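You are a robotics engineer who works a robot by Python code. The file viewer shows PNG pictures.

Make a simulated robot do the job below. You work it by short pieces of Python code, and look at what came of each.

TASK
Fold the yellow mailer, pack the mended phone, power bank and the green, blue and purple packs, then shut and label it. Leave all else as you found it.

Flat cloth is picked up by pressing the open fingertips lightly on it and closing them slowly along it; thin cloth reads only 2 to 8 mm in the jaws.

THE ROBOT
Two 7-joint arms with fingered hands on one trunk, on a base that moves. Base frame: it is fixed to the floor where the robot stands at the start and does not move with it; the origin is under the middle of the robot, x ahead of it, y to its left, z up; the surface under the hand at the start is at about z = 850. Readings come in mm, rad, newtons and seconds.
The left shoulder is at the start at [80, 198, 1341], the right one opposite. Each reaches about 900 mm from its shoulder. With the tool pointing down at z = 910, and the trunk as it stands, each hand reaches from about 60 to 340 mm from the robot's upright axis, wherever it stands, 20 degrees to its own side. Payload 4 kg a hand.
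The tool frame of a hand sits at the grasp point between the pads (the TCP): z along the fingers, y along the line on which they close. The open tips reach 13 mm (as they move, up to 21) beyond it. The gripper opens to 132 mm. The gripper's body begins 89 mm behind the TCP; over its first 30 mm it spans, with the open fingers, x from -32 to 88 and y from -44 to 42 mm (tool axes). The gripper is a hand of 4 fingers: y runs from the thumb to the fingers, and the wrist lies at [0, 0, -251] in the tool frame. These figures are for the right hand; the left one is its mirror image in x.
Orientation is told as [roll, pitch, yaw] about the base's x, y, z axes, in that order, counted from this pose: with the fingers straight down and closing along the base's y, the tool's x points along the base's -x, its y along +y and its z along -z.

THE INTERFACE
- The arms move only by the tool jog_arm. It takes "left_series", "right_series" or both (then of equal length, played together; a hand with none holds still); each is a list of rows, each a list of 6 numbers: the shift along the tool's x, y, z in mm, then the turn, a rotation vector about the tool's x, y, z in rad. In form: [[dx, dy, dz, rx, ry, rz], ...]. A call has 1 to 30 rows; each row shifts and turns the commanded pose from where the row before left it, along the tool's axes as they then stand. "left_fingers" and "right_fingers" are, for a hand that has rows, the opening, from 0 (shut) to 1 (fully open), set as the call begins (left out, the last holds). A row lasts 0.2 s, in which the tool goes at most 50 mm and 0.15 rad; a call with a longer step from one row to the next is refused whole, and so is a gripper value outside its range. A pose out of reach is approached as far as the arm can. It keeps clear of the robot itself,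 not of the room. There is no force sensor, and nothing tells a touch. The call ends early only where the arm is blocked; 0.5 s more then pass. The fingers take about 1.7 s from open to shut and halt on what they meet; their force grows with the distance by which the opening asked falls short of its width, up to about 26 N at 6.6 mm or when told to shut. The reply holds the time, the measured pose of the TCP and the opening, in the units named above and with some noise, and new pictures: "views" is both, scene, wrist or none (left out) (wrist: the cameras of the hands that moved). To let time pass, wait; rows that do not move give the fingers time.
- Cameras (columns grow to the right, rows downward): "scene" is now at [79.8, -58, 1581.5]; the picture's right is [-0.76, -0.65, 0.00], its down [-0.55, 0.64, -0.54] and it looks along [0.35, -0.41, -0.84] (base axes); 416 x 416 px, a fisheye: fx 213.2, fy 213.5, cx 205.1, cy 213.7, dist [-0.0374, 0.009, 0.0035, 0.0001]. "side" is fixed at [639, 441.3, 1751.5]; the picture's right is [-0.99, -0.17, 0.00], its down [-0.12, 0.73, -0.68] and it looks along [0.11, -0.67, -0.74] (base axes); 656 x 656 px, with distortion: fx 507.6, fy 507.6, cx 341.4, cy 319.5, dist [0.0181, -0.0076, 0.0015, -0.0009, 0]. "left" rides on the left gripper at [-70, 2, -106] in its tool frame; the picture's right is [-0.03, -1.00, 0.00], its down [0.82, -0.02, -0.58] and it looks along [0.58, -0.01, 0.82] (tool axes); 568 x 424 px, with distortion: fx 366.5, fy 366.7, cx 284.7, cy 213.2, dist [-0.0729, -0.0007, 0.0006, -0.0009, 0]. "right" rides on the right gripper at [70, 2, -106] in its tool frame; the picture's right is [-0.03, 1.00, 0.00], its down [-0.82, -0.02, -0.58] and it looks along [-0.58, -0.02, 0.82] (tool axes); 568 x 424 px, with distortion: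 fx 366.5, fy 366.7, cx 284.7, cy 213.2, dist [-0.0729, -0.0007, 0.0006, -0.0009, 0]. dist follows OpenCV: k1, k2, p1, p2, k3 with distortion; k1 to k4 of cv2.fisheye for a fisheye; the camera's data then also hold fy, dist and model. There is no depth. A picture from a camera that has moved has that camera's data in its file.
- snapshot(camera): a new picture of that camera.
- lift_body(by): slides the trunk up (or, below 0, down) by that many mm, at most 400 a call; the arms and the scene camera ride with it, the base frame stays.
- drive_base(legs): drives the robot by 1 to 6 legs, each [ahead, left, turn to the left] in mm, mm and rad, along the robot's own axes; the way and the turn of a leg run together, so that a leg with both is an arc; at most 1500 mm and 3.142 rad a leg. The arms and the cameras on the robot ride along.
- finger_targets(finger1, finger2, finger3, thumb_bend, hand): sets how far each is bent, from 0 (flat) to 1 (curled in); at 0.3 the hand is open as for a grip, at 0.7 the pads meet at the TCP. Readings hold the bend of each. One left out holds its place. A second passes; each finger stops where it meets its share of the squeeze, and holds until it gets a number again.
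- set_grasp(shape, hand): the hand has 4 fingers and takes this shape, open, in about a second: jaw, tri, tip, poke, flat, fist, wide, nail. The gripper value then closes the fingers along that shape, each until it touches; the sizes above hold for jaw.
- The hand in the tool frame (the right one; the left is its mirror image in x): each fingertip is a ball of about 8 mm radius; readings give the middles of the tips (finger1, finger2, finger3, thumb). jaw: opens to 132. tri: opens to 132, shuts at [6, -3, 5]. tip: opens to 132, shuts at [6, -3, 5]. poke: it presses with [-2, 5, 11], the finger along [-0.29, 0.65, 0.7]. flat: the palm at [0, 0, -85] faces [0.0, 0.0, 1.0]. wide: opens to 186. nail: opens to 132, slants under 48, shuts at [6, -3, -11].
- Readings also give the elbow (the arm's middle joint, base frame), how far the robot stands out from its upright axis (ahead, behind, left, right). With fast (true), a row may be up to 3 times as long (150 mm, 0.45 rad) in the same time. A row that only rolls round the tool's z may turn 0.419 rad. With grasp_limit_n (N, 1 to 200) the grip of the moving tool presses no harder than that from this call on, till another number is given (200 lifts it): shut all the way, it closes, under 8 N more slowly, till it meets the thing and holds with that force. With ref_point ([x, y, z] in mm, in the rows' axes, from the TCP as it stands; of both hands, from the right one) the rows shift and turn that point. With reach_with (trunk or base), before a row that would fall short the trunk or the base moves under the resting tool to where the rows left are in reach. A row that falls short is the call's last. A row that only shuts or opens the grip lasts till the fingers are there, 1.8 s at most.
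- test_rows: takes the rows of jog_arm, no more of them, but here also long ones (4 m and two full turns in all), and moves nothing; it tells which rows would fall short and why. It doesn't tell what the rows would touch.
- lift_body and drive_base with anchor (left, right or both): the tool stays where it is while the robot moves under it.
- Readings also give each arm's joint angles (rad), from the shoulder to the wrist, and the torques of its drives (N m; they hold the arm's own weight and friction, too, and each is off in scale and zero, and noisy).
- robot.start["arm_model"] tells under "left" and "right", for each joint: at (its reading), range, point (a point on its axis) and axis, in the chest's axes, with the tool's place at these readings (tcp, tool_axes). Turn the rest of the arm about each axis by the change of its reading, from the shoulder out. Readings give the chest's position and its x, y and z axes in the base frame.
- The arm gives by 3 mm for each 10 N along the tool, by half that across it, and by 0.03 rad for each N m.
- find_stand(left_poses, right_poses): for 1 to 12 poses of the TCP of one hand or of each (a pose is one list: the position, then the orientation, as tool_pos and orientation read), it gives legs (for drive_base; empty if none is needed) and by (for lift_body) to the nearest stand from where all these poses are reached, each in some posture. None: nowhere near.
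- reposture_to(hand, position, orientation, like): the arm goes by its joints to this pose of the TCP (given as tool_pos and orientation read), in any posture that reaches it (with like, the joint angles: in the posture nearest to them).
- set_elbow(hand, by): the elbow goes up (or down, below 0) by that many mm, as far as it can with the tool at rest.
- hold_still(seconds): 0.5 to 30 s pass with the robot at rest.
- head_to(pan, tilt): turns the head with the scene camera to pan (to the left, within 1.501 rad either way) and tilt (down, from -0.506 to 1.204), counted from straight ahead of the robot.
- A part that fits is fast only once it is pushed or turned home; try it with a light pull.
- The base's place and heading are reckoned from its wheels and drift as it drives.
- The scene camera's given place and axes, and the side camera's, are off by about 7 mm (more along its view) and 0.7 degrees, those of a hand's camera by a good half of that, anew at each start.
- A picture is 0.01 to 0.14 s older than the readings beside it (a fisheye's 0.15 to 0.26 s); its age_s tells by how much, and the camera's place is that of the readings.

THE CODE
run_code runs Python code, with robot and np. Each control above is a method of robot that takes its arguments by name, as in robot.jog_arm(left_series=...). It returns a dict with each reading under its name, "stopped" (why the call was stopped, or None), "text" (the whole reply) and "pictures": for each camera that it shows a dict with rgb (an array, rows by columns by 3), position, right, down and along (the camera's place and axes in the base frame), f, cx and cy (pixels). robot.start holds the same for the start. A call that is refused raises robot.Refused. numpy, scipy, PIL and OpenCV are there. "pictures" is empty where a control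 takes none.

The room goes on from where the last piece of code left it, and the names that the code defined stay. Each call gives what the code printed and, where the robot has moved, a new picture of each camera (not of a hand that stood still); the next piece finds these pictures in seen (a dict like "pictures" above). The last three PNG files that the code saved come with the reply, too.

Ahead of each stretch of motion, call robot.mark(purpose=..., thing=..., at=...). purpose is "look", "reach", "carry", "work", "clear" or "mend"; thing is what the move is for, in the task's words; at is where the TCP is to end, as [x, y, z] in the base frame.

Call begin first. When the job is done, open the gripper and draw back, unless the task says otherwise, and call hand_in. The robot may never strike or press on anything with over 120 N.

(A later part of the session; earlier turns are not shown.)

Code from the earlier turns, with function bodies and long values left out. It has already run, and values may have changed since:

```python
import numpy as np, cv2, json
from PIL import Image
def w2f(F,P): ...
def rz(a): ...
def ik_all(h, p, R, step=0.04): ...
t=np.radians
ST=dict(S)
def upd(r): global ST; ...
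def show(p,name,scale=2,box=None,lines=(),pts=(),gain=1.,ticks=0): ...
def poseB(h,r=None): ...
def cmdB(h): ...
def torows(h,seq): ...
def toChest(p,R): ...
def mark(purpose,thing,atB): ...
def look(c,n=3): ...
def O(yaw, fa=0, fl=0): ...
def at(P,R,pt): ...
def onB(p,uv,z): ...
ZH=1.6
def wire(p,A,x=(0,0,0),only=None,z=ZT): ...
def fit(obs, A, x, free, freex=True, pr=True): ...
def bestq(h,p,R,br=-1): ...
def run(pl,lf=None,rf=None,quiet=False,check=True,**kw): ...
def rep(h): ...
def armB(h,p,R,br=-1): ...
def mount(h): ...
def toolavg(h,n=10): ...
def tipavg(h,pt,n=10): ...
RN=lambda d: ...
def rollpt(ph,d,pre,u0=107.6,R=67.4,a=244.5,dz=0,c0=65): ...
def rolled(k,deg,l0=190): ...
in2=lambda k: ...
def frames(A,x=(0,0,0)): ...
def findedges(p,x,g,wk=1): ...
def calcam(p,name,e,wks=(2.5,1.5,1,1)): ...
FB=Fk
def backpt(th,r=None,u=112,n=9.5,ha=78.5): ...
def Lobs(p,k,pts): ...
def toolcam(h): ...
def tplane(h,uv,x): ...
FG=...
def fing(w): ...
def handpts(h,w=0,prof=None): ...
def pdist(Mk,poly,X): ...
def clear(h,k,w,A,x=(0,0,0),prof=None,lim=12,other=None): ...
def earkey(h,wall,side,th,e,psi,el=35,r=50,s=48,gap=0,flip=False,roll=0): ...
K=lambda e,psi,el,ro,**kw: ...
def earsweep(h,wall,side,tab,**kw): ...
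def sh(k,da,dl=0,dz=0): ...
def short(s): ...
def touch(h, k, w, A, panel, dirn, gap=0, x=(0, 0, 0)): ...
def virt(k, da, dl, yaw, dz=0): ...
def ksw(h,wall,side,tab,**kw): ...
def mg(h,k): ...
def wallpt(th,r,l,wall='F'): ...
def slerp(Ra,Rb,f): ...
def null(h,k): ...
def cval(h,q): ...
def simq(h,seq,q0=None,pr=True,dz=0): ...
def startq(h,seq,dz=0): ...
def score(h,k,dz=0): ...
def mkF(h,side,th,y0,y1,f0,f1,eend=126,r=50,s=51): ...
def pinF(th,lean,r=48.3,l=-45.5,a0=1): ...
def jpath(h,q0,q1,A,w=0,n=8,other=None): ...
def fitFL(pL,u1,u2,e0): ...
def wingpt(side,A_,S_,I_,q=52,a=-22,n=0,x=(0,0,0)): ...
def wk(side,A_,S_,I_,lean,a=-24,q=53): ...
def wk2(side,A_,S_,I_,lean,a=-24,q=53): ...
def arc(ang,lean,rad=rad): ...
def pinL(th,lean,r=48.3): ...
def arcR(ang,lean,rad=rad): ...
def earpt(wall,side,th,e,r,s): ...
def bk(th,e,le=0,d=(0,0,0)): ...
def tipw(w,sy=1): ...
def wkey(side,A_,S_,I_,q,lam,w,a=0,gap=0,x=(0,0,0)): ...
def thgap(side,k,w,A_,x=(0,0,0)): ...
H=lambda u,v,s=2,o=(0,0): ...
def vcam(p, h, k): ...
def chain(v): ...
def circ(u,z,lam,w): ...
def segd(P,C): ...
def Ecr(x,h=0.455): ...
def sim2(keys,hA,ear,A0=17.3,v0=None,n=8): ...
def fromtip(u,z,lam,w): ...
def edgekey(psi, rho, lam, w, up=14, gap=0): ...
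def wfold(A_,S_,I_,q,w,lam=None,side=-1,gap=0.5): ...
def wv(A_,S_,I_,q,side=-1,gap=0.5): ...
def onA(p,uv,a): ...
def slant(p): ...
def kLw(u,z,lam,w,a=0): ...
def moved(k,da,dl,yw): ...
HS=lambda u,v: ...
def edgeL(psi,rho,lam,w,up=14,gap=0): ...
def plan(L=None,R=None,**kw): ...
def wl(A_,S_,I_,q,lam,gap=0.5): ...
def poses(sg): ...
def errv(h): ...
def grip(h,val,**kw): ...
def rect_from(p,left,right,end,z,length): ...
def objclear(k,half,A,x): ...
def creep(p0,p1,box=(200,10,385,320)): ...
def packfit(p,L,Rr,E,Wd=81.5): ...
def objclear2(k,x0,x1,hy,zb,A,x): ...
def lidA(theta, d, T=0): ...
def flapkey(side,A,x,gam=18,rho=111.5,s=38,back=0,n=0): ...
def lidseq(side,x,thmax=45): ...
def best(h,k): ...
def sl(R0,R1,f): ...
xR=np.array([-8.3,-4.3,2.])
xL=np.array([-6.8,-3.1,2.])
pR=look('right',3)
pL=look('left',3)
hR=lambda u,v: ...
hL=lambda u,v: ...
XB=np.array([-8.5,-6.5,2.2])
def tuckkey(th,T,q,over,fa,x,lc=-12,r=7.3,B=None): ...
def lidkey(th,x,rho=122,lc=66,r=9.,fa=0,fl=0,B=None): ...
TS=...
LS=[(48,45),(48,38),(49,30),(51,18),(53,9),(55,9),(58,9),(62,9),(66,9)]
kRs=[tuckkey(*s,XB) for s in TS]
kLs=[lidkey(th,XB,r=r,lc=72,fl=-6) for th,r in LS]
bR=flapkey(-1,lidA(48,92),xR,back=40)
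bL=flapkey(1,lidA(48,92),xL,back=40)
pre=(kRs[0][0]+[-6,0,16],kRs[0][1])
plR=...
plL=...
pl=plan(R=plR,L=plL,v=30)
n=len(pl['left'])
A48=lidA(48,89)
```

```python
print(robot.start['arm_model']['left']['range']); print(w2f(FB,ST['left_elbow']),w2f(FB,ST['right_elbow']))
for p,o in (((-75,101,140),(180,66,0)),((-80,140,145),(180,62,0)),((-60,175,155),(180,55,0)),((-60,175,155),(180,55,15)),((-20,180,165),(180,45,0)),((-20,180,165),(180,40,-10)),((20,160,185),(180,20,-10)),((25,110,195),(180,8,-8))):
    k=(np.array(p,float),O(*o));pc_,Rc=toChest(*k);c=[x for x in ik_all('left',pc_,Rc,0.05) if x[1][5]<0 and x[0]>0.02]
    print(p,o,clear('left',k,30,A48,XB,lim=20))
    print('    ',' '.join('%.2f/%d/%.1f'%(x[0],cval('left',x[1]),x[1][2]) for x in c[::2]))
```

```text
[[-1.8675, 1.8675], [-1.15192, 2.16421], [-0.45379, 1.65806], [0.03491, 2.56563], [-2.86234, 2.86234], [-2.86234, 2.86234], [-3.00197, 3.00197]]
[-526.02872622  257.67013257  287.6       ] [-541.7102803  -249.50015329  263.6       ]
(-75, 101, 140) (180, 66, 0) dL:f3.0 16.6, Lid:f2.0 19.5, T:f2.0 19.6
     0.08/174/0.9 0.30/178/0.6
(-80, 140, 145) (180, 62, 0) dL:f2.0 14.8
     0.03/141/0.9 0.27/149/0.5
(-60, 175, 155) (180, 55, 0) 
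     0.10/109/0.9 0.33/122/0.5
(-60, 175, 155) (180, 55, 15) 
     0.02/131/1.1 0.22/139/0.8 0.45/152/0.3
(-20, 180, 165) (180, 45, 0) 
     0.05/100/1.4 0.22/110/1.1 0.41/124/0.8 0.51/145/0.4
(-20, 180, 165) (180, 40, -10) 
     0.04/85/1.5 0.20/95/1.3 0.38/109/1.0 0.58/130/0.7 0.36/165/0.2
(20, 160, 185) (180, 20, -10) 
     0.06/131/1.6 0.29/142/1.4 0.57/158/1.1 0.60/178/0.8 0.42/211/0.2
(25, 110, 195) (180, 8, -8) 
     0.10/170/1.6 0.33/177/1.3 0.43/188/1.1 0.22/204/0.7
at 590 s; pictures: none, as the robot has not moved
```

```python
TS=[(48,0,72.5,20,18),(48,17,72.5,20,30),(49,35,72.5,20,42),(51,60,72,0,42),(53,80,69,0,39),(55,95,66,0,36),(58,109,62,0,34),(62,110,55,0,33),(66,106,46,0,33)]
kRs=[tuckkey(*s,XB) for s in TS]
pre=(kRs[0][0]+[-6,0,16],kRs[0][1])
plR=[bR,(np.array([-122,-105,180.]),O(0,62,0)),(np.array([-146,-70,228.]),O(1,42,0)),(np.array([-132,-32,252.]),O(2,24,0)),pre]
plL=[bL,(np.array([-78,140,146.]),O(180,62,8)),(np.array([-45,178,158.]),O(180,52,12)),(np.array([5,178,176.]),O(180,34,5)),(np.array([32,135,198.]),O(181,12,-4)),(kLs[0][0]+[0,10,6],kLs[0][1])]
pl=plan(R=plR,L=plL,v=30);n=len(pl['left']);print(n)
for i in range(n):
    kr,kl=pl['right'][i],pl['left'][i];w=min(110,30+max(0,i-4)*15)
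    print(i,kr[0].round(0),kl[0].round(0),clear('right',kr,w,lidA(48,89),XB,lim=20,other=(kl,26)),'|',clear('left',kl,26,lidA(48,89),XB,lim=20),'||',clear('left',kl,26,lidA(35,89),XB,lim=8),clear('right',kr,w,lidA(35,89),XB,lim=8))
simq('right',pl['right']+kRs);simq('left',pl['left']+kLs);
print(robot.test_rows(left_series=torows('left',pl['left']),right_series=torows('right',pl['right']))['text'][:600])
```

```text
14
0 [ -47. -111.  129.] [-60. 101. 132.] dR:th.0 4.8, Lid:f2.0 11.6, T:f2.1 15.8 | dL:th.0 9.8, Lid:f2.0 13.5, T:f2.0.75 16.8 ||  
1 [ -64. -113.  136.] [-83. 101. 142.] dR:th.0 9.9, Lid:f2.0 18.6, T:f2.0 19.6 | dL:f2.0 19.1 ||  
2 [ -84. -114.  147.] [-81. 124. 145.]  | dL:f2.0 9.9, Lid:f2.0 19.4 ||  
3 [-104. -111.  162.] [-71. 155. 149.]  |  ||  
4 [-120. -106.  178.] [-50. 177. 156.]  |  ||  
5 [-130.  -99.  192.] [-29. 178. 163.]  |  ||  
6 [-139.  -90.  207.] [ -8. 178. 170.]  |  ||  
7 [-145.  -78.  220.] [  7. 178. 177.]  |  ||  
8 [-146.  -67.  230.] [ 18. 171. 184.]  |  ||  
9 [-143.  -55.  241.] [ 27. 157. 191.]  |  ||  
10 [-139.  -43.  249.] [ 32. 139. 197.]  |  ||  
11 [-132.  -32.  252.] [ 31. 117. 201.]  |  ||  
12 [-121.  -25.  250.] [ 26.  88. 204.] T:f2.0 17.6 |  ||  
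13 [-116.  -22.  248.] [ 23.  77. 205.] T:f3.0 14.8 |  ||  
right margin 0.46 0.41 0.33 0.27 0.22 0.19 0.17 0.18 0.21 0.25 0.30 0.25 0.18 0.17 0.23 0.35 0.27 0.29 0.35 0.41 0.48 0.49 0.49 
   body 171 172 175 186 198 202 205 206 203 199 195 190 185 184 183 196 215 215 206 199 193 192 193 
   end [-0.71 -0.67  0.87  1.55  0.11 -1.55 -0.46]
left margin 0.24 0.16 0.09 0.04 0.06 0.14 0.24 0.25 0.18 0.15 0.14 0.14 0.14 0.16 0.19 0.17 0.15 0.15 0.15 0.16 0.15 0.15 0.16 
   body 178 187 168 141 124 120 120 124 132 146 162 177 189 193 194 192 188 182 178 177 175 173 171 
   end [-0.22 -0.31  1.49  0.56  0.83 -2.12 -0.54]
every row is in reach
left fingertips at the last pose, as now bent (base frame): [[573.0, -264.0, 1052.0], [594.0, -293.0, 1051.0], [606.0, -285.0, 1049.0], [584.0, -255.0, 1049.0]]
right fingertips at the last pose, as now bent (base frame): [[430.0, -191.0, 1086.0], [449.0, -220.0, 1098.0], [437.0, -228.0, 1097.0], [418.0, -198.0, 1086.0]]
at 590 s; pictures: scene, side
```

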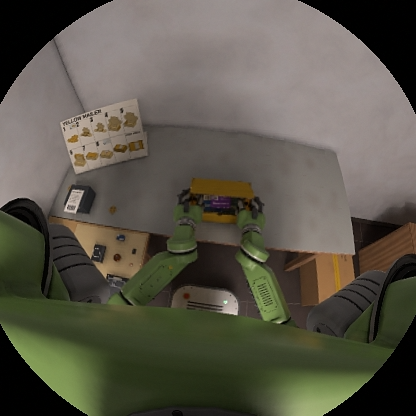

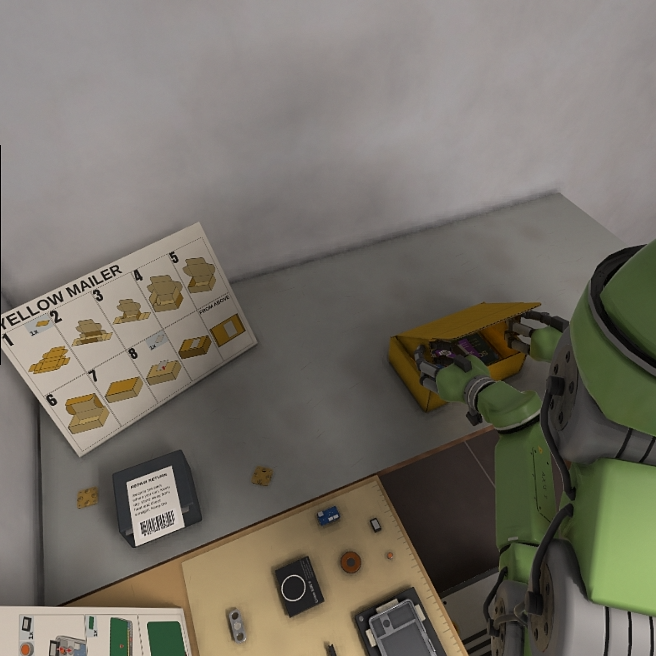

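```python
mark('clear','yellow mailer dust flaps',bR[0])
r=upd(robot.jog_arm(left_series=[[0]*6],right_series=[[0]*6],left_fingers=30/132,right_fingers=30/132,grasp_limit_n=200))
rep('left');rep('right')
pR=look('right',3);pL=look('left',3);pS=look('side',3)
A1=lidA(48,88)
a=show(pR,None,1.5,lines=wire(pR,A1,XB,only=['dR','Lid','T','B','AR','SR','F'],z=ZH),gain=1.4)
b=show(pL,None,1.5,lines=wire(pL,A1,XB,only=['dL','Lid','T','B','AL','SL','F'],z=ZH),gain=1.2)
Image.fromarray(np.hstack([a,b])).save('h.png')
show(pS,'s.png',6,box=(380,285,560,420),lines=wire(pS,A1,XB,only=['Lid','T','F','AL','AR','dL'],z=ZH),gain=1.4)
```

```text
left at [-45.4 100.9 125.5] err [ 1.3 -0.3 -1.1] rot [-0.002  0.001  0.001] w 30.0 q [-0.58 -0.88  0.79  1.58 -0.79 -0.86 -0.09] chest 1414.8
right at [ -39.8 -113.1  124.7] err [ 1.  -3.1 -2. ] rot [-0.001 -0.001 -0.001] w 30.3 q [-0.49 -0.68  0.45  1.8  -0.61 -0.72 -0.4 ] chest 1414.8
at 592 s; pictures: scene, right, left, side, h.png, s.png
```

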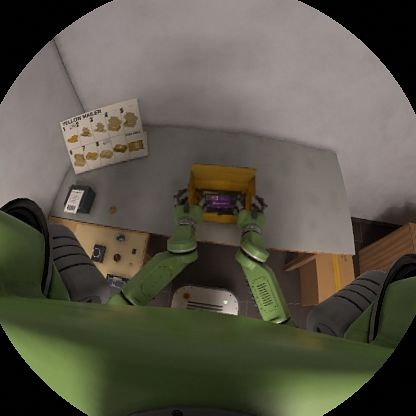

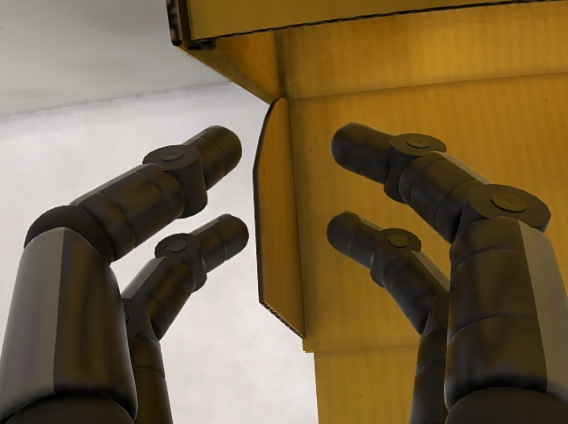

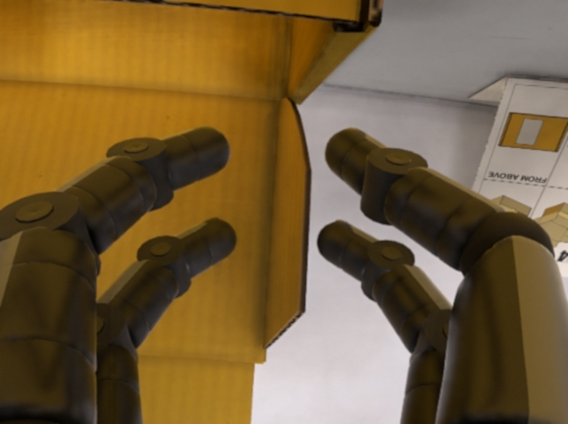

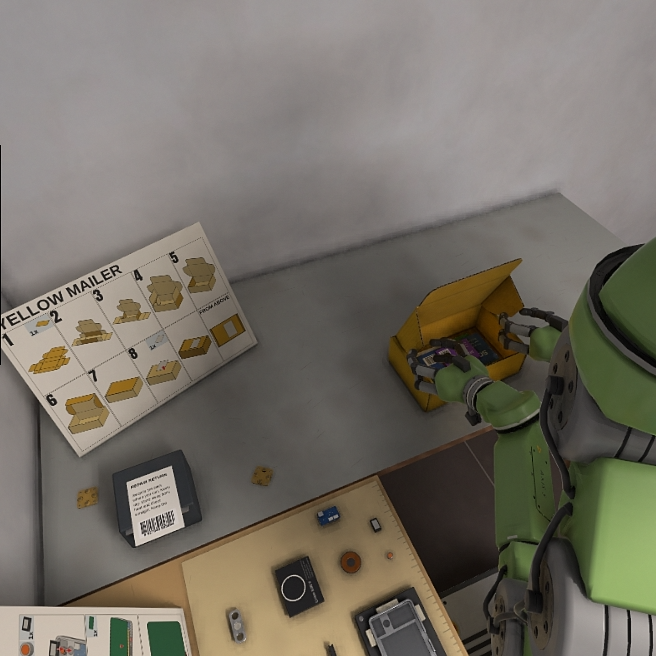

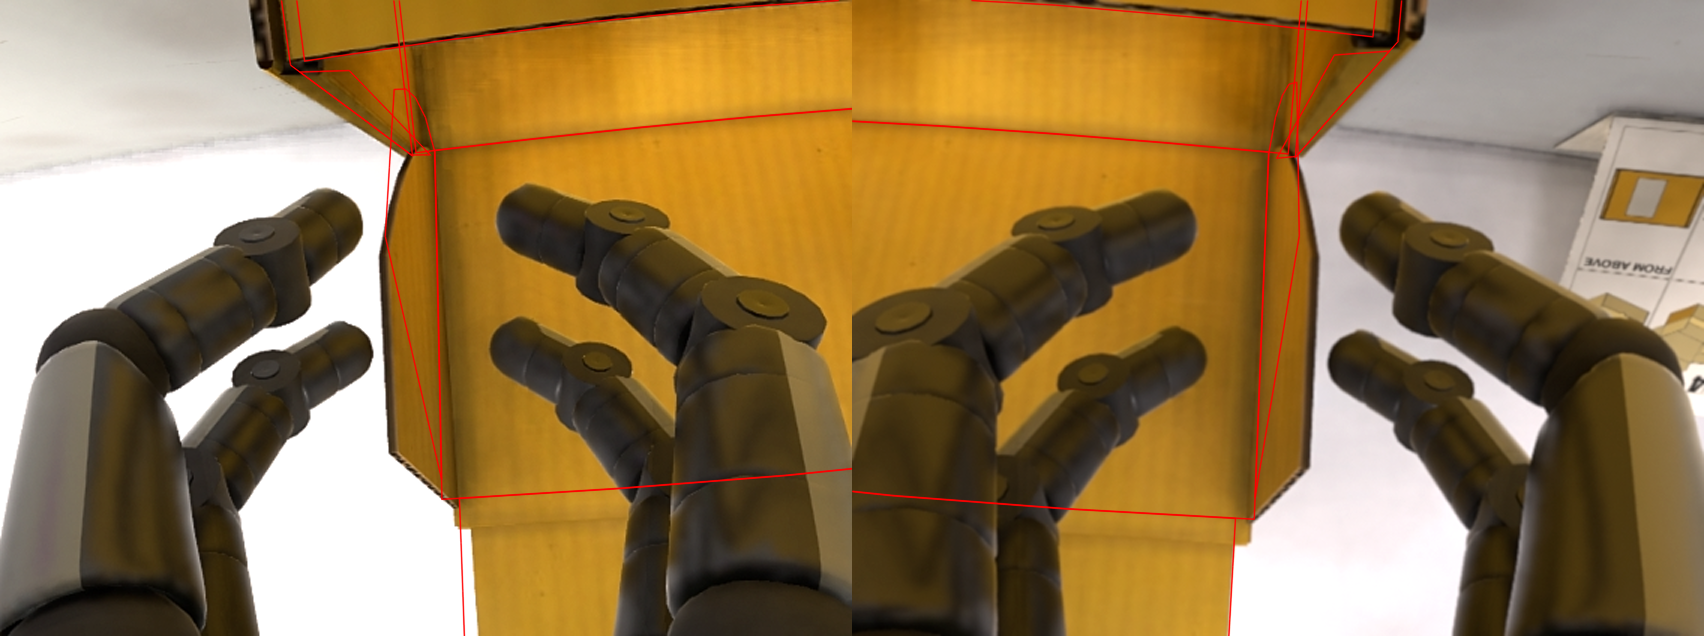

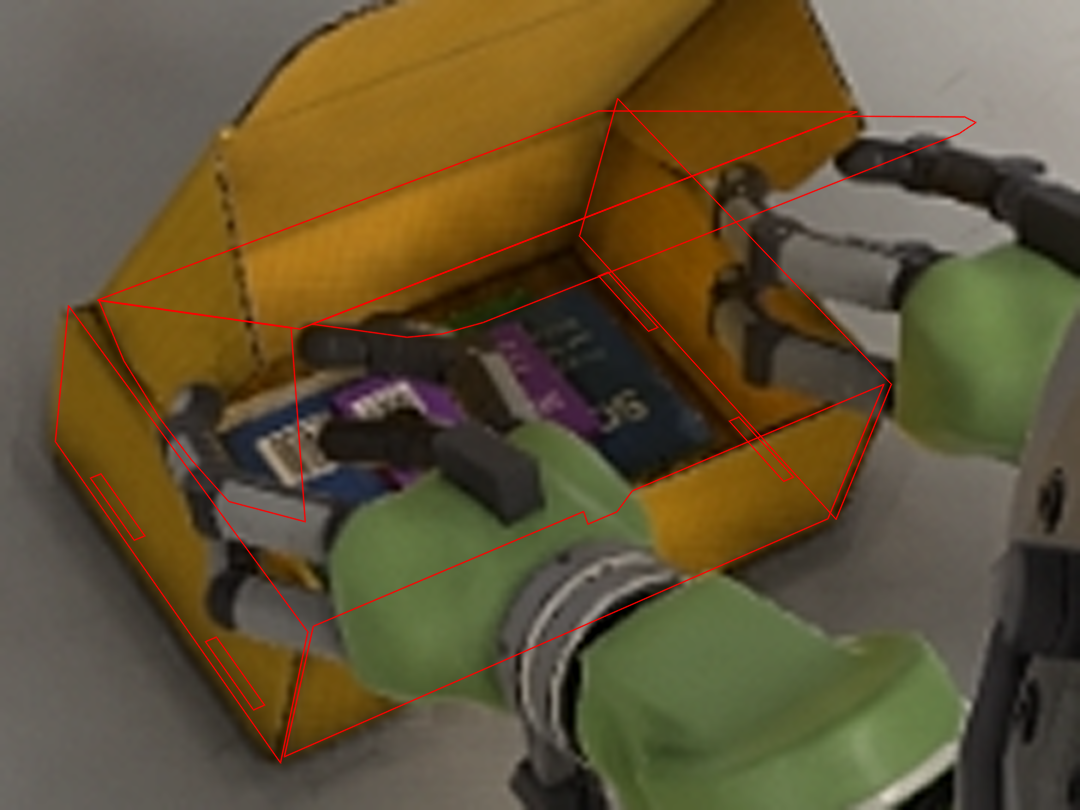

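```python
h15R=lambda u,v:np.array(H(u,v,1.5));h15L=lambda u,v:np.array(H(u-852,v,1.5))
obs=[(pR,'dR',(271,-176.4),h15R(390,452)),(pR,'dR',(218,-176.4),h15R(382,258)),(pR,'Lid',(300.5,-109),h15R(455,527)),
     (pL,'dL',(271,176.4),h15L(1307,467)),(pL,'dL',(218,176.4),h15L(1316,258)),(pL,'Lid',(300.5,109),h15L(1251,544))]
A2,_=fit(obs,lidA(25,80),XB,['Lid','dL','dR'],freex=False)
print(A2)
a=show(pR,None,10,box=(245,65,305,140),gain=1.9,ticks=10);b=show(pL,None,10,box=(265,65,325,140),gain=1.6,ticks=10)
Image.fromarray(np.hstack([a,b])).save('h.png')
a=show(pS,None,5,box=(380,250,540,420),gain=1.5);b=show(pS,None,5,box=(380,250,540,420),lines=wire(pS,A2,XB,only=['Lid','T','F','AL','AR','dL','dR'],z=ZH),gain=1.5)
Image.fromarray(np.hstack([a,b])).save('s.png')
```

```text
x [-8.5 -6.5  2.2] {'Lid': 22.1, 'dL': 78.2, 'dR': 77.9} res [ 0.7 -3.6 -1.  -0.8  4.4 -8.7 -0.2 -3.3  0.2  1.2 -5.2 -8.8]
{'F': 90, 'B': 89.28571428571429, 'eBR': 90, 'eFR': 90, 'eBL': 90, 'eFL': 90, 'AL': 89.5, 'AR': 90.5, 'SR': 83, 'IR': 99, 'SL': 80, 'IL': 100, 'Lid': np.float64(22.09038915214138), 'dL': np.float64(78.15362565268913), 'dR': np.float64(77.9129253428577), 'T': 0}
at 592 s; pictures: h.png, s.png
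```

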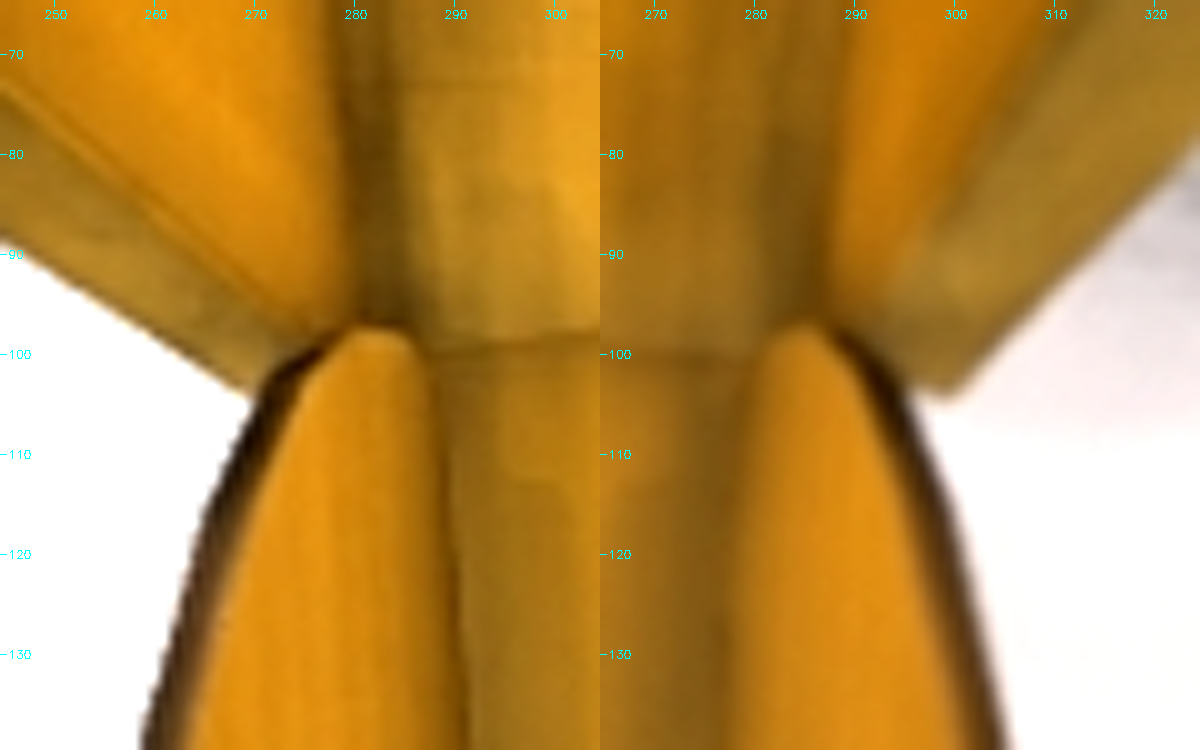

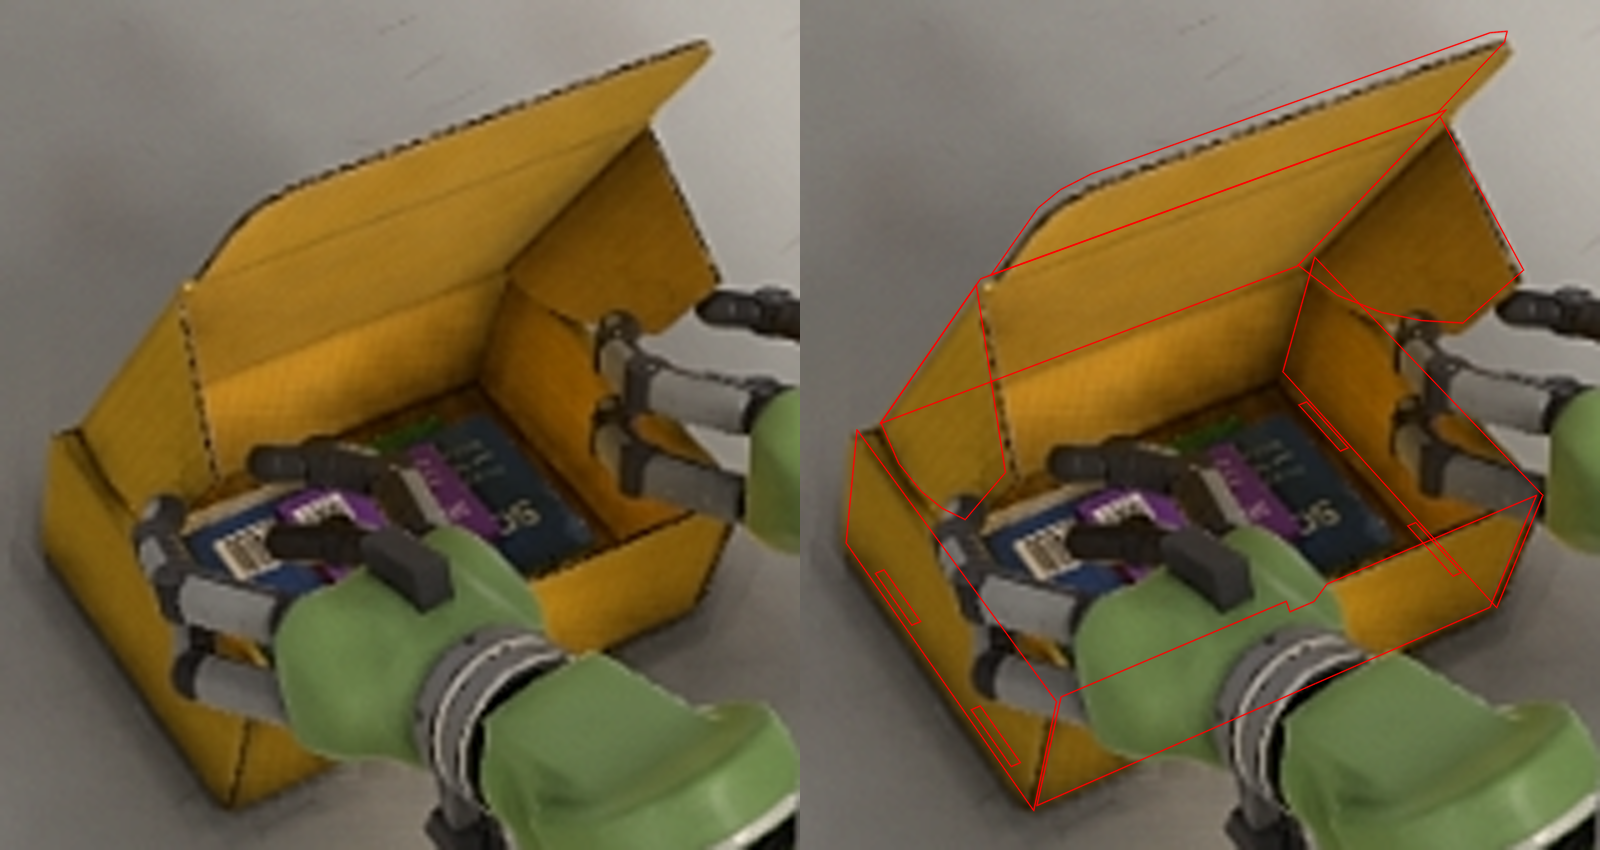

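```python
A2=lidA(23.3,78)
xR=np.array([-9.5,-5.0,2.]);xL=np.array([-9.5,-6.0,2.])
kR=flapkey(-1,lidA(23.3,81),xR);kL=flapkey(1,lidA(23.3,81),xL)
cR=cmdB('right');cL=cmdB('left')
mR=(cR[0]*0.7+kR[0]*0.3+[0,-6,3],sl(cR[1],kR[1],0.3));mL=(cL[0]*0.7+kL[0]*0.3+[0,8,3],sl(cL[1],kL[1],0.3))
pl=plan(R=[mR,kR],L=[mL,kL],v=16,w=0.11)
for kr,kl in zip([poseB('right')]+pl['right'],[poseB('left')]+pl['left']):
    print(kr[0].round(0),kl[0].round(0),clear('right',kr,30,A2,XB,lim=14),'|',clear('left',kl,30,A2,XB,lim=14))
simq('right',pl['right']);simq('left',pl['left']);
```

```text
[ -40. -113.  125.] [-45. 101. 126.] dR:f3.0 0.2 | dL:f3.0 1.1
[ -39. -112.  130.] [-45. 104. 130.] dR:f3.0 -2.6 | dL:f3.0 3.3
[ -34. -118.  138.] [-40. 110. 138.] dR:f3.0 3.1 | dL:f3.0 10.6
[ -28. -119.  147.] [-35. 111. 147.] dR:f3.0 6.1 | dL:th.0 12.5
[ -22. -120.  155.] [-29. 111. 155.] dR:th.0 4.6 | dL:th.0 9.9
[ -16. -120.  162.] [-24. 111. 163.] dR:th.0 5.7 | dL:th.0 10.4
[ -11. -120.  168.] [-19. 110. 168.] dR:th.0 8.0 | dL:th.0 11.0
[ -10. -120.  169.] [-18. 109. 169.] dR:th.0 8.8 | dL:th.0 11.1
right margin 0.45 0.43 0.43 0.46 0.49 0.53 0.55 
   body 167 159 153 151 150 150 151 
   end [-0.24 -0.6   0.86  1.71  0.36 -1.49 -1.13]
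left margin 0.24 0.19 0.15 0.16 0.18 0.22 0.22 
   body 171 159 150 144 139 138 137 
   end [-0.29 -0.93  1.3   1.44  0.17 -1.32 -1.  ]
at 592 s; pictures: none, as the robot has not moved
```

```python
m0R=(cR[0]+[1,-8,4],sl(cR[1],kR[1],0.08));m0L=(cL[0]+[1,6,4],sl(cL[1],kL[1],0.08))
mR=(mR[0]+[0,-2,0],mR[1])
pl=plan(R=[m0R,mR,kR],L=[m0L,mL,kL],v=16,w=0.11)
mark('mend','yellow mailer dust flaps',kR[0])
run(pl)
r=upd(robot.jog_arm(left_series=[[0]*6],right_series=[[0]*6],left_fingers=0.,right_fingers=0.,grasp_limit_n=8))
print(ST['left_gripper_width'],ST['right_gripper_width'],ST['left_fingertips'],ST['right_fingertips'],ST['time'])
rep('left');rep('right')
pR=look('right',3);pL=look('left',3)
A1=lidA(23.3,81)
a=show(pR,None,1.5,lines=wire(pR,A1,xR,only=['dR','Lid','T','B','AR','SR','F'],z=ZH),gain=1.4)
b=show(pL,None,1.5,lines=wire(pL,A1,xL,only=['dL','Lid','T','B','AL','SL','F'],z=ZH),gain=1.2)
Image.fromarray(np.hstack([a,b])).save('h.png')
```

```text
left at [-15.8 109.1 169.7] err [1.8 0.1 0.3] rot [-0.003  0.003 -0.001] w 30.0 q [-0.29 -0.87  1.2   1.49  0.18 -1.34 -0.99] chest 1423.0
right at [  -6.7 -121.3  168.8] err [ 2.9 -1.  -0.6] rot [-0.001  0.001 -0.001] w 30.3 q [-0.24 -0.63  0.9   1.67  0.33 -1.44 -1.14] chest 1423.0
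0.1 0.0 [[-18.0, 6.3, 5.3], [18.1, 6.4, 5.8], [18.1, -7.3, 6.1], [-19.5, -6.7, 4.7]] [[18.1, 7.5, 5.8], [-17.8, 7.4, 5.6], [-19.2, -7.1, 4.7], [18.8, -7.3, 5.1]] 596.9
left at [-16.1 109.1 169.8] err [1.5 0.1 0.4] rot [-0.002 -0.001  0.004] w 0.1 q [-0.29 -0.87  1.2   1.49  0.17 -1.33 -0.99] chest 1423.0
right at [  -9.  -122.3  167.4] err [ 0.6 -2.1 -2. ] rot [-0.003 -0.003 -0.004] w 0.0 q [-0.24 -0.64  0.89  1.67  0.33 -1.43 -1.14] chest 1423.0
at 597 s; pictures: scene, right, left, side, h.png
```

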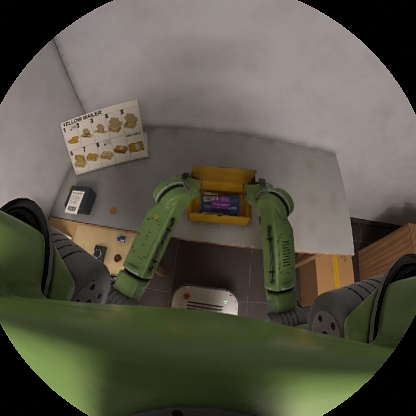

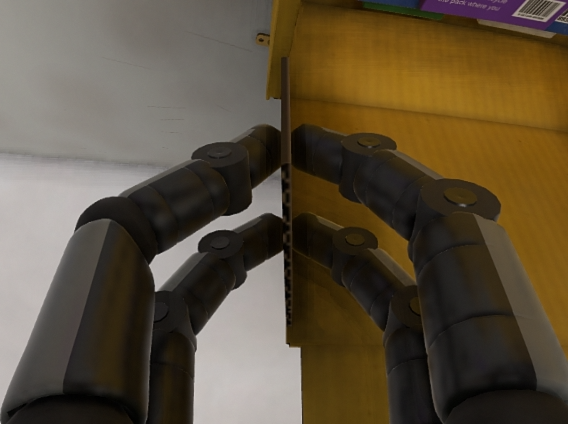

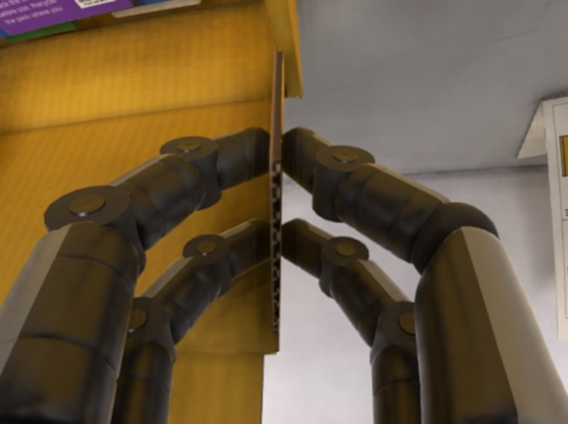

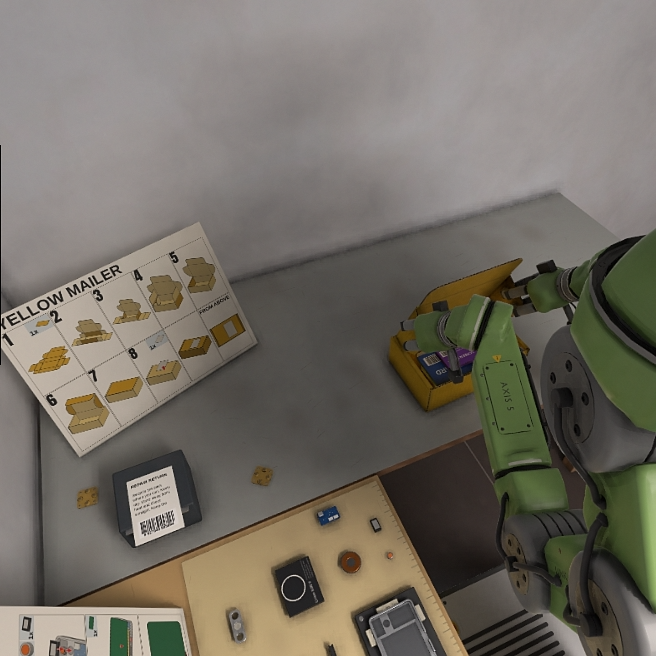

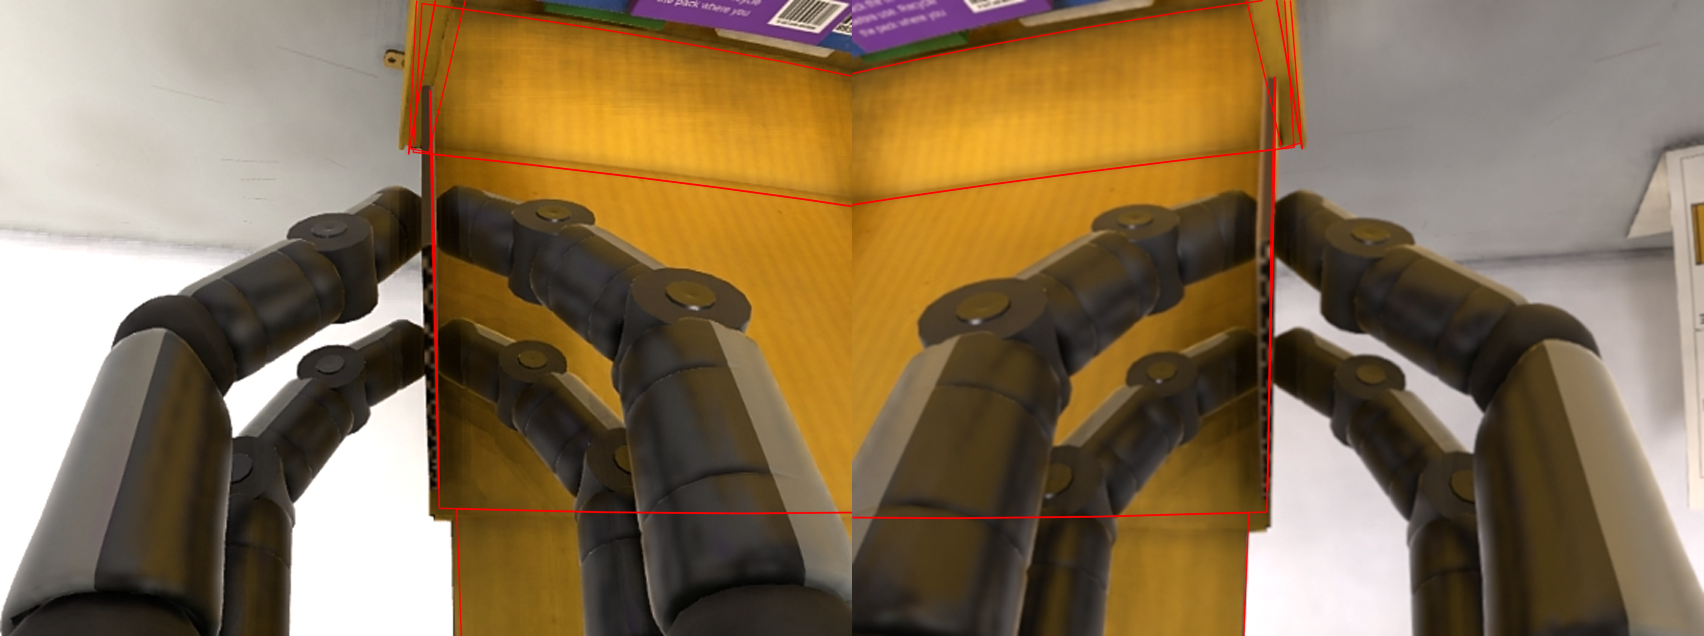

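```python
st=[(26,88),(31,92),(38,92),(45,91),(50,88)]
kRs_=[flapkey(-1,lidA(th,d+1),xR) for th,d in st];kLs_=[flapkey(1,lidA(th,d),xL) for th,d in st]
mark('work','yellow mailer lid',kRs_[-1][0])
pl=plan(R=kRs_,L=kLs_,v=11,w=0.08);print(len(pl['left']))
run(pl)
mark('clear','yellow mailer dust flap',flapkey(-1,lidA(50,89),xR,back=40)[0])
grip('right',30/132,grasp_limit_n=200)
pR=look('right',3);pL=look('left',3);pS=look('side',3)
A1=lidA(50,88)
a=show(pR,None,1.5,lines=wire(pR,A1,xR,only=['dR','Lid','T','B','AR','SR','F'],z=ZH),gain=1.4)
b=show(pL,None,1.5,lines=wire(pL,A1,xL,only=['dL','Lid','T','B','AL','SL','F'],z=ZH),gain=1.2)
Image.fromarray(np.hstack([a,b])).save('h.png')
show(pS,'s.png',6,box=(380,285,560,420),lines=wire(pS,A1,(xR+xL)/2,only=['Lid','T','F','AL','AR','dL'],z=ZH),gain=1.4)
rep('left');rep('right');print(ST['left_fingertips'])
```

```text
10
left at [-52.7 101.4 122.2] err [-1.4 -1.6 -0.4] rot [ 0.002 -0.     0.   ] w 0.1 q [-0.57 -0.86  0.71  1.6  -0.91 -0.76 -0.14] chest 1423.5
right at [ -43.7 -116.2  120.8] err [-0.1 -0.2 -1.7] rot [ 0.    -0.003 -0.002] w 0.0 q [-0.43 -0.71  0.44  1.76 -0.7  -0.54 -0.53] chest 1423.5
right w 30.1 [[18.0, 23.1, 5.6], [-18.2, 23.1, 5.0], [-17.0, -23.4, 4.6], [18.8, -23.3, 4.6]] t 601.3
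left at [-52.8 101.4 122.3] err [-1.5 -1.5 -0.3] rot [ 0.002 -0.     0.   ] w 0.1 q [-0.57 -0.86  0.71  1.6  -0.91 -0.76 -0.14] chest 1423.5
right at [ -41.9 -117.   122.2] err [ 1.8 -1.  -0.3] rot [ 0.    -0.002 -0.002] w 30.1 q [-0.43 -0.71  0.45  1.76 -0.69 -0.55 -0.53] chest 1423.5
[[-18.0, 7.7, 4.8], [18.2, 6.2, 5.7], [18.1, -7.3, 6.1], [-17.8, -6.9, 4.8]]
at 601 s; pictures: scene, right, left, side, h.png, s.png
```

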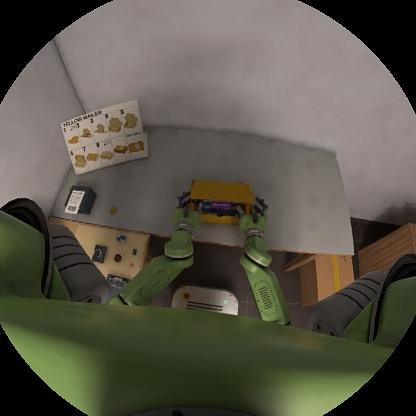

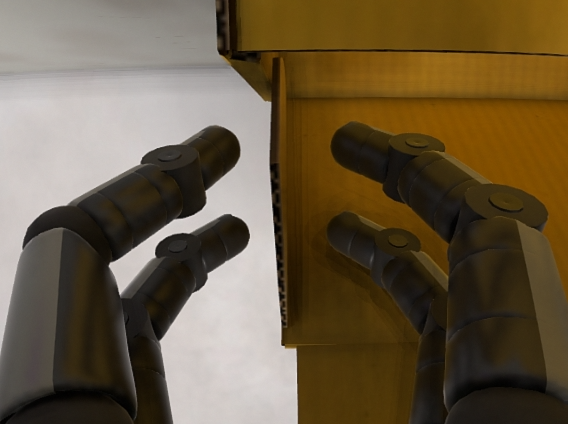

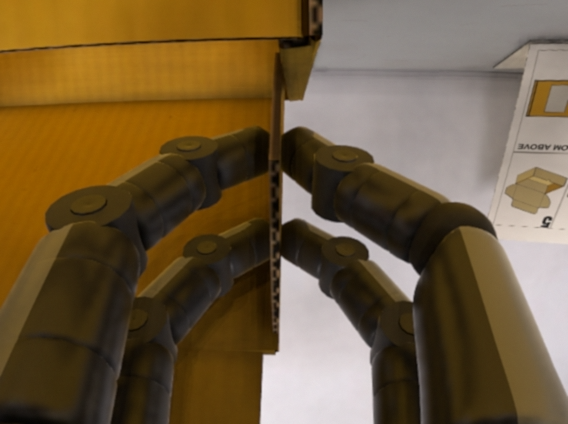

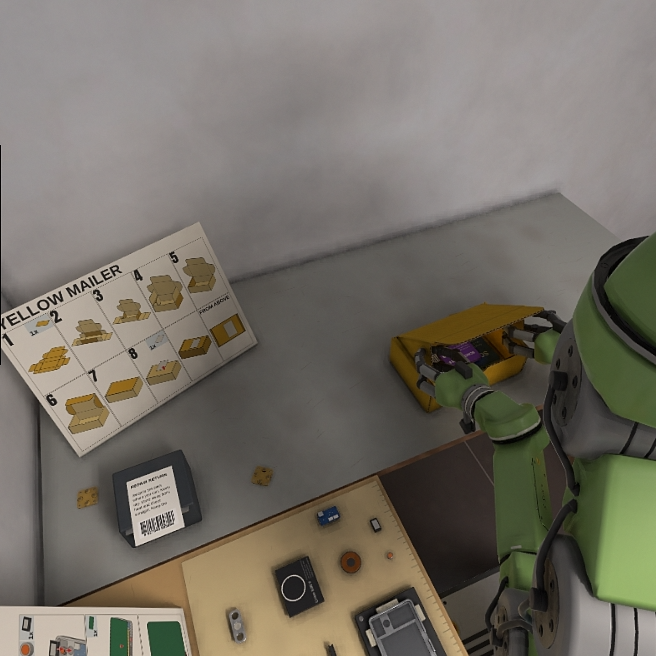

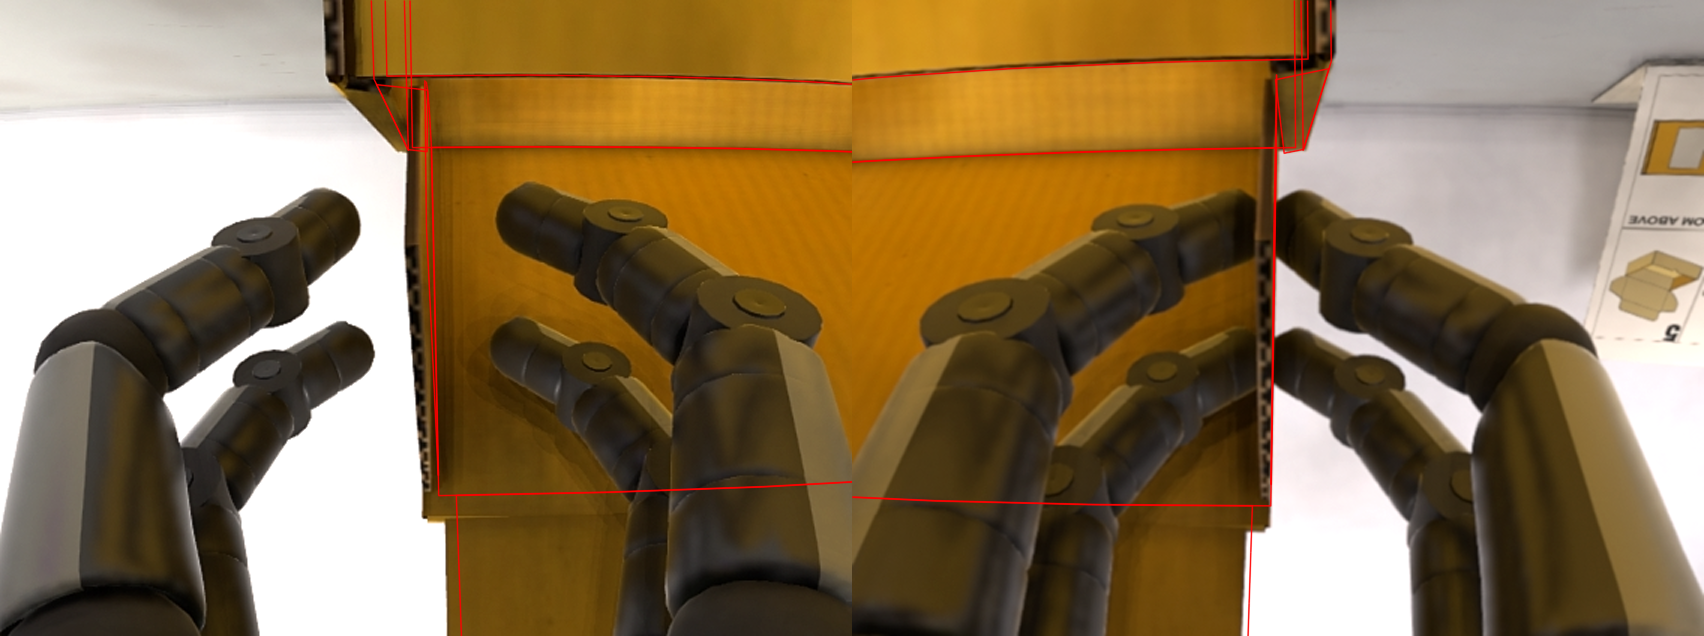

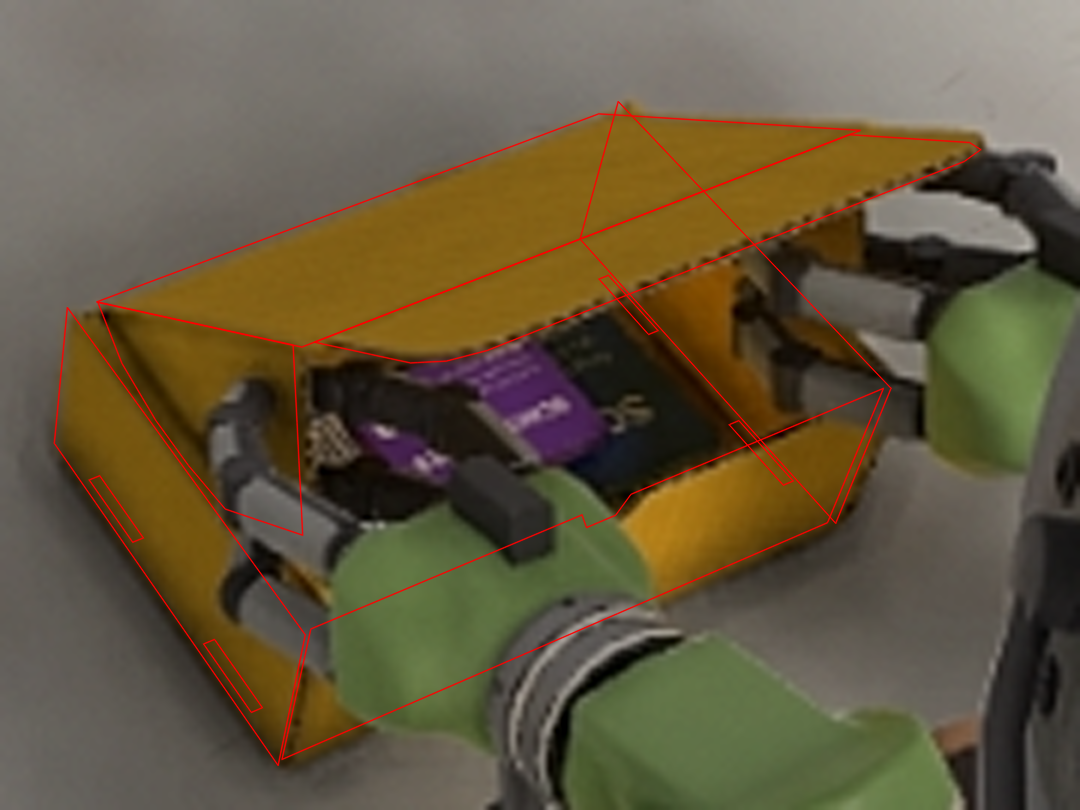

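```python
XB=np.array([-11.,-8.,2.3]);A1=lidA(50,88)
k0=tuckkey(50,0,72.5,20,20,XB)
pre=(k0[0]+[-5,0,14],k0[1])
bR=flapkey(-1,lidA(50,88),np.array([-9.5,-6.,2.]),back=40)
plR=[bR,(np.array([-130,-108,176.]),O(0,63,0)),(np.array([-156,-74,222.]),O(1,44,0)),(np.array([-142,-38,246.]),O(2,26,0)),pre]
pl=plan(R=plR,v=30);n=len(pl['right']);kl=poseB('left')
for i in range(n):
    kr=pl['right'][i];w=30 if i<3 else min(110,30+(i-2)*16)
    print(i,kr[0].round(0),clear('right',kr,w,A1,XB,lim=20,other=(kl,0)))
simq('right',pl['right']+[k0])
mark('reach','yellow mailer tuck flap',k0[0])
run({'right':pl['right'][:3]},quiet=True) if False else None
```

```text
0 [ -53. -118.  126.] dR:th.0 10.5, Lid:f2.0 15.2, T:f2.0.75 19.9
1 [ -78. -119.  136.] dR:f3.0 19.9
2 [-104. -117.  153.] 
3 [-127. -110.  172.] 
4 [-141. -100.  191.] 
5 [-152.  -87.  209.] 
6 [-156.  -72.  224.] 
7 [-153.  -59.  236.] 
8 [-146.  -44.  245.] 
9 [-132.  -30.  243.] T:f2.0 19.2, HAND f1.0-body 34
10 [-123.  -24.  240.] T:f2.0 12.8, HAND f1.0-body 32
right margin 0.42 0.35 0.26 0.21 0.16 0.13 0.15 0.19 0.24 0.26 0.24 0.28 
   body 164 167 181 201 210 214 211 203 196 188 186 185 
   end [-0.64 -0.74  1.38  1.47  0.63 -2.28 -0.25]
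at 601 s; pictures: none, as the robot has not moved
```

```python
run(pl,rf=110/132,grasp_limit_n=200)
print(ST['right_fingertips'],ST['left_gripper_width']);rep('left')
pR=look('right',4);pS=look('side',3)
show(pR,'r.png',2,lines=wire(pR,A1,XB,only=['Lid','T','F','AR','AL'],z=0.35),gain=1.3)
show(pS,'s.png',6,box=(380,285,560,420),lines=wire(pS,A1,XB,only=['Lid','T','F','AL','AR','dL'],z=ZH),gain=1.4)
```

```text
right at [-119.5  -26.2  237.1] err [ 3.3 -1.9 -2.8] rot [ 0.001  0.    -0.002] w 109.1 q [-0.64 -0.65  1.26  1.59  0.74 -2.43 -0.15] chest 1425.3
[[17.8, 63.1, 5.7], [-18.4, 62.0, 4.7], [-18.6, -62.8, 5.6], [18.8, -63.1, 4.7]] 0.1
left at [-52.8 101.4 122.1] err [-1.5 -1.5 -0.5] rot [ 0.002  0.002 -0.   ] w 0.1 q [-0.57 -0.84  0.68  1.61 -0.9  -0.76 -0.14] chest 1425.3
at 604 s; pictures: scene, right, side, r.png, s.png
```

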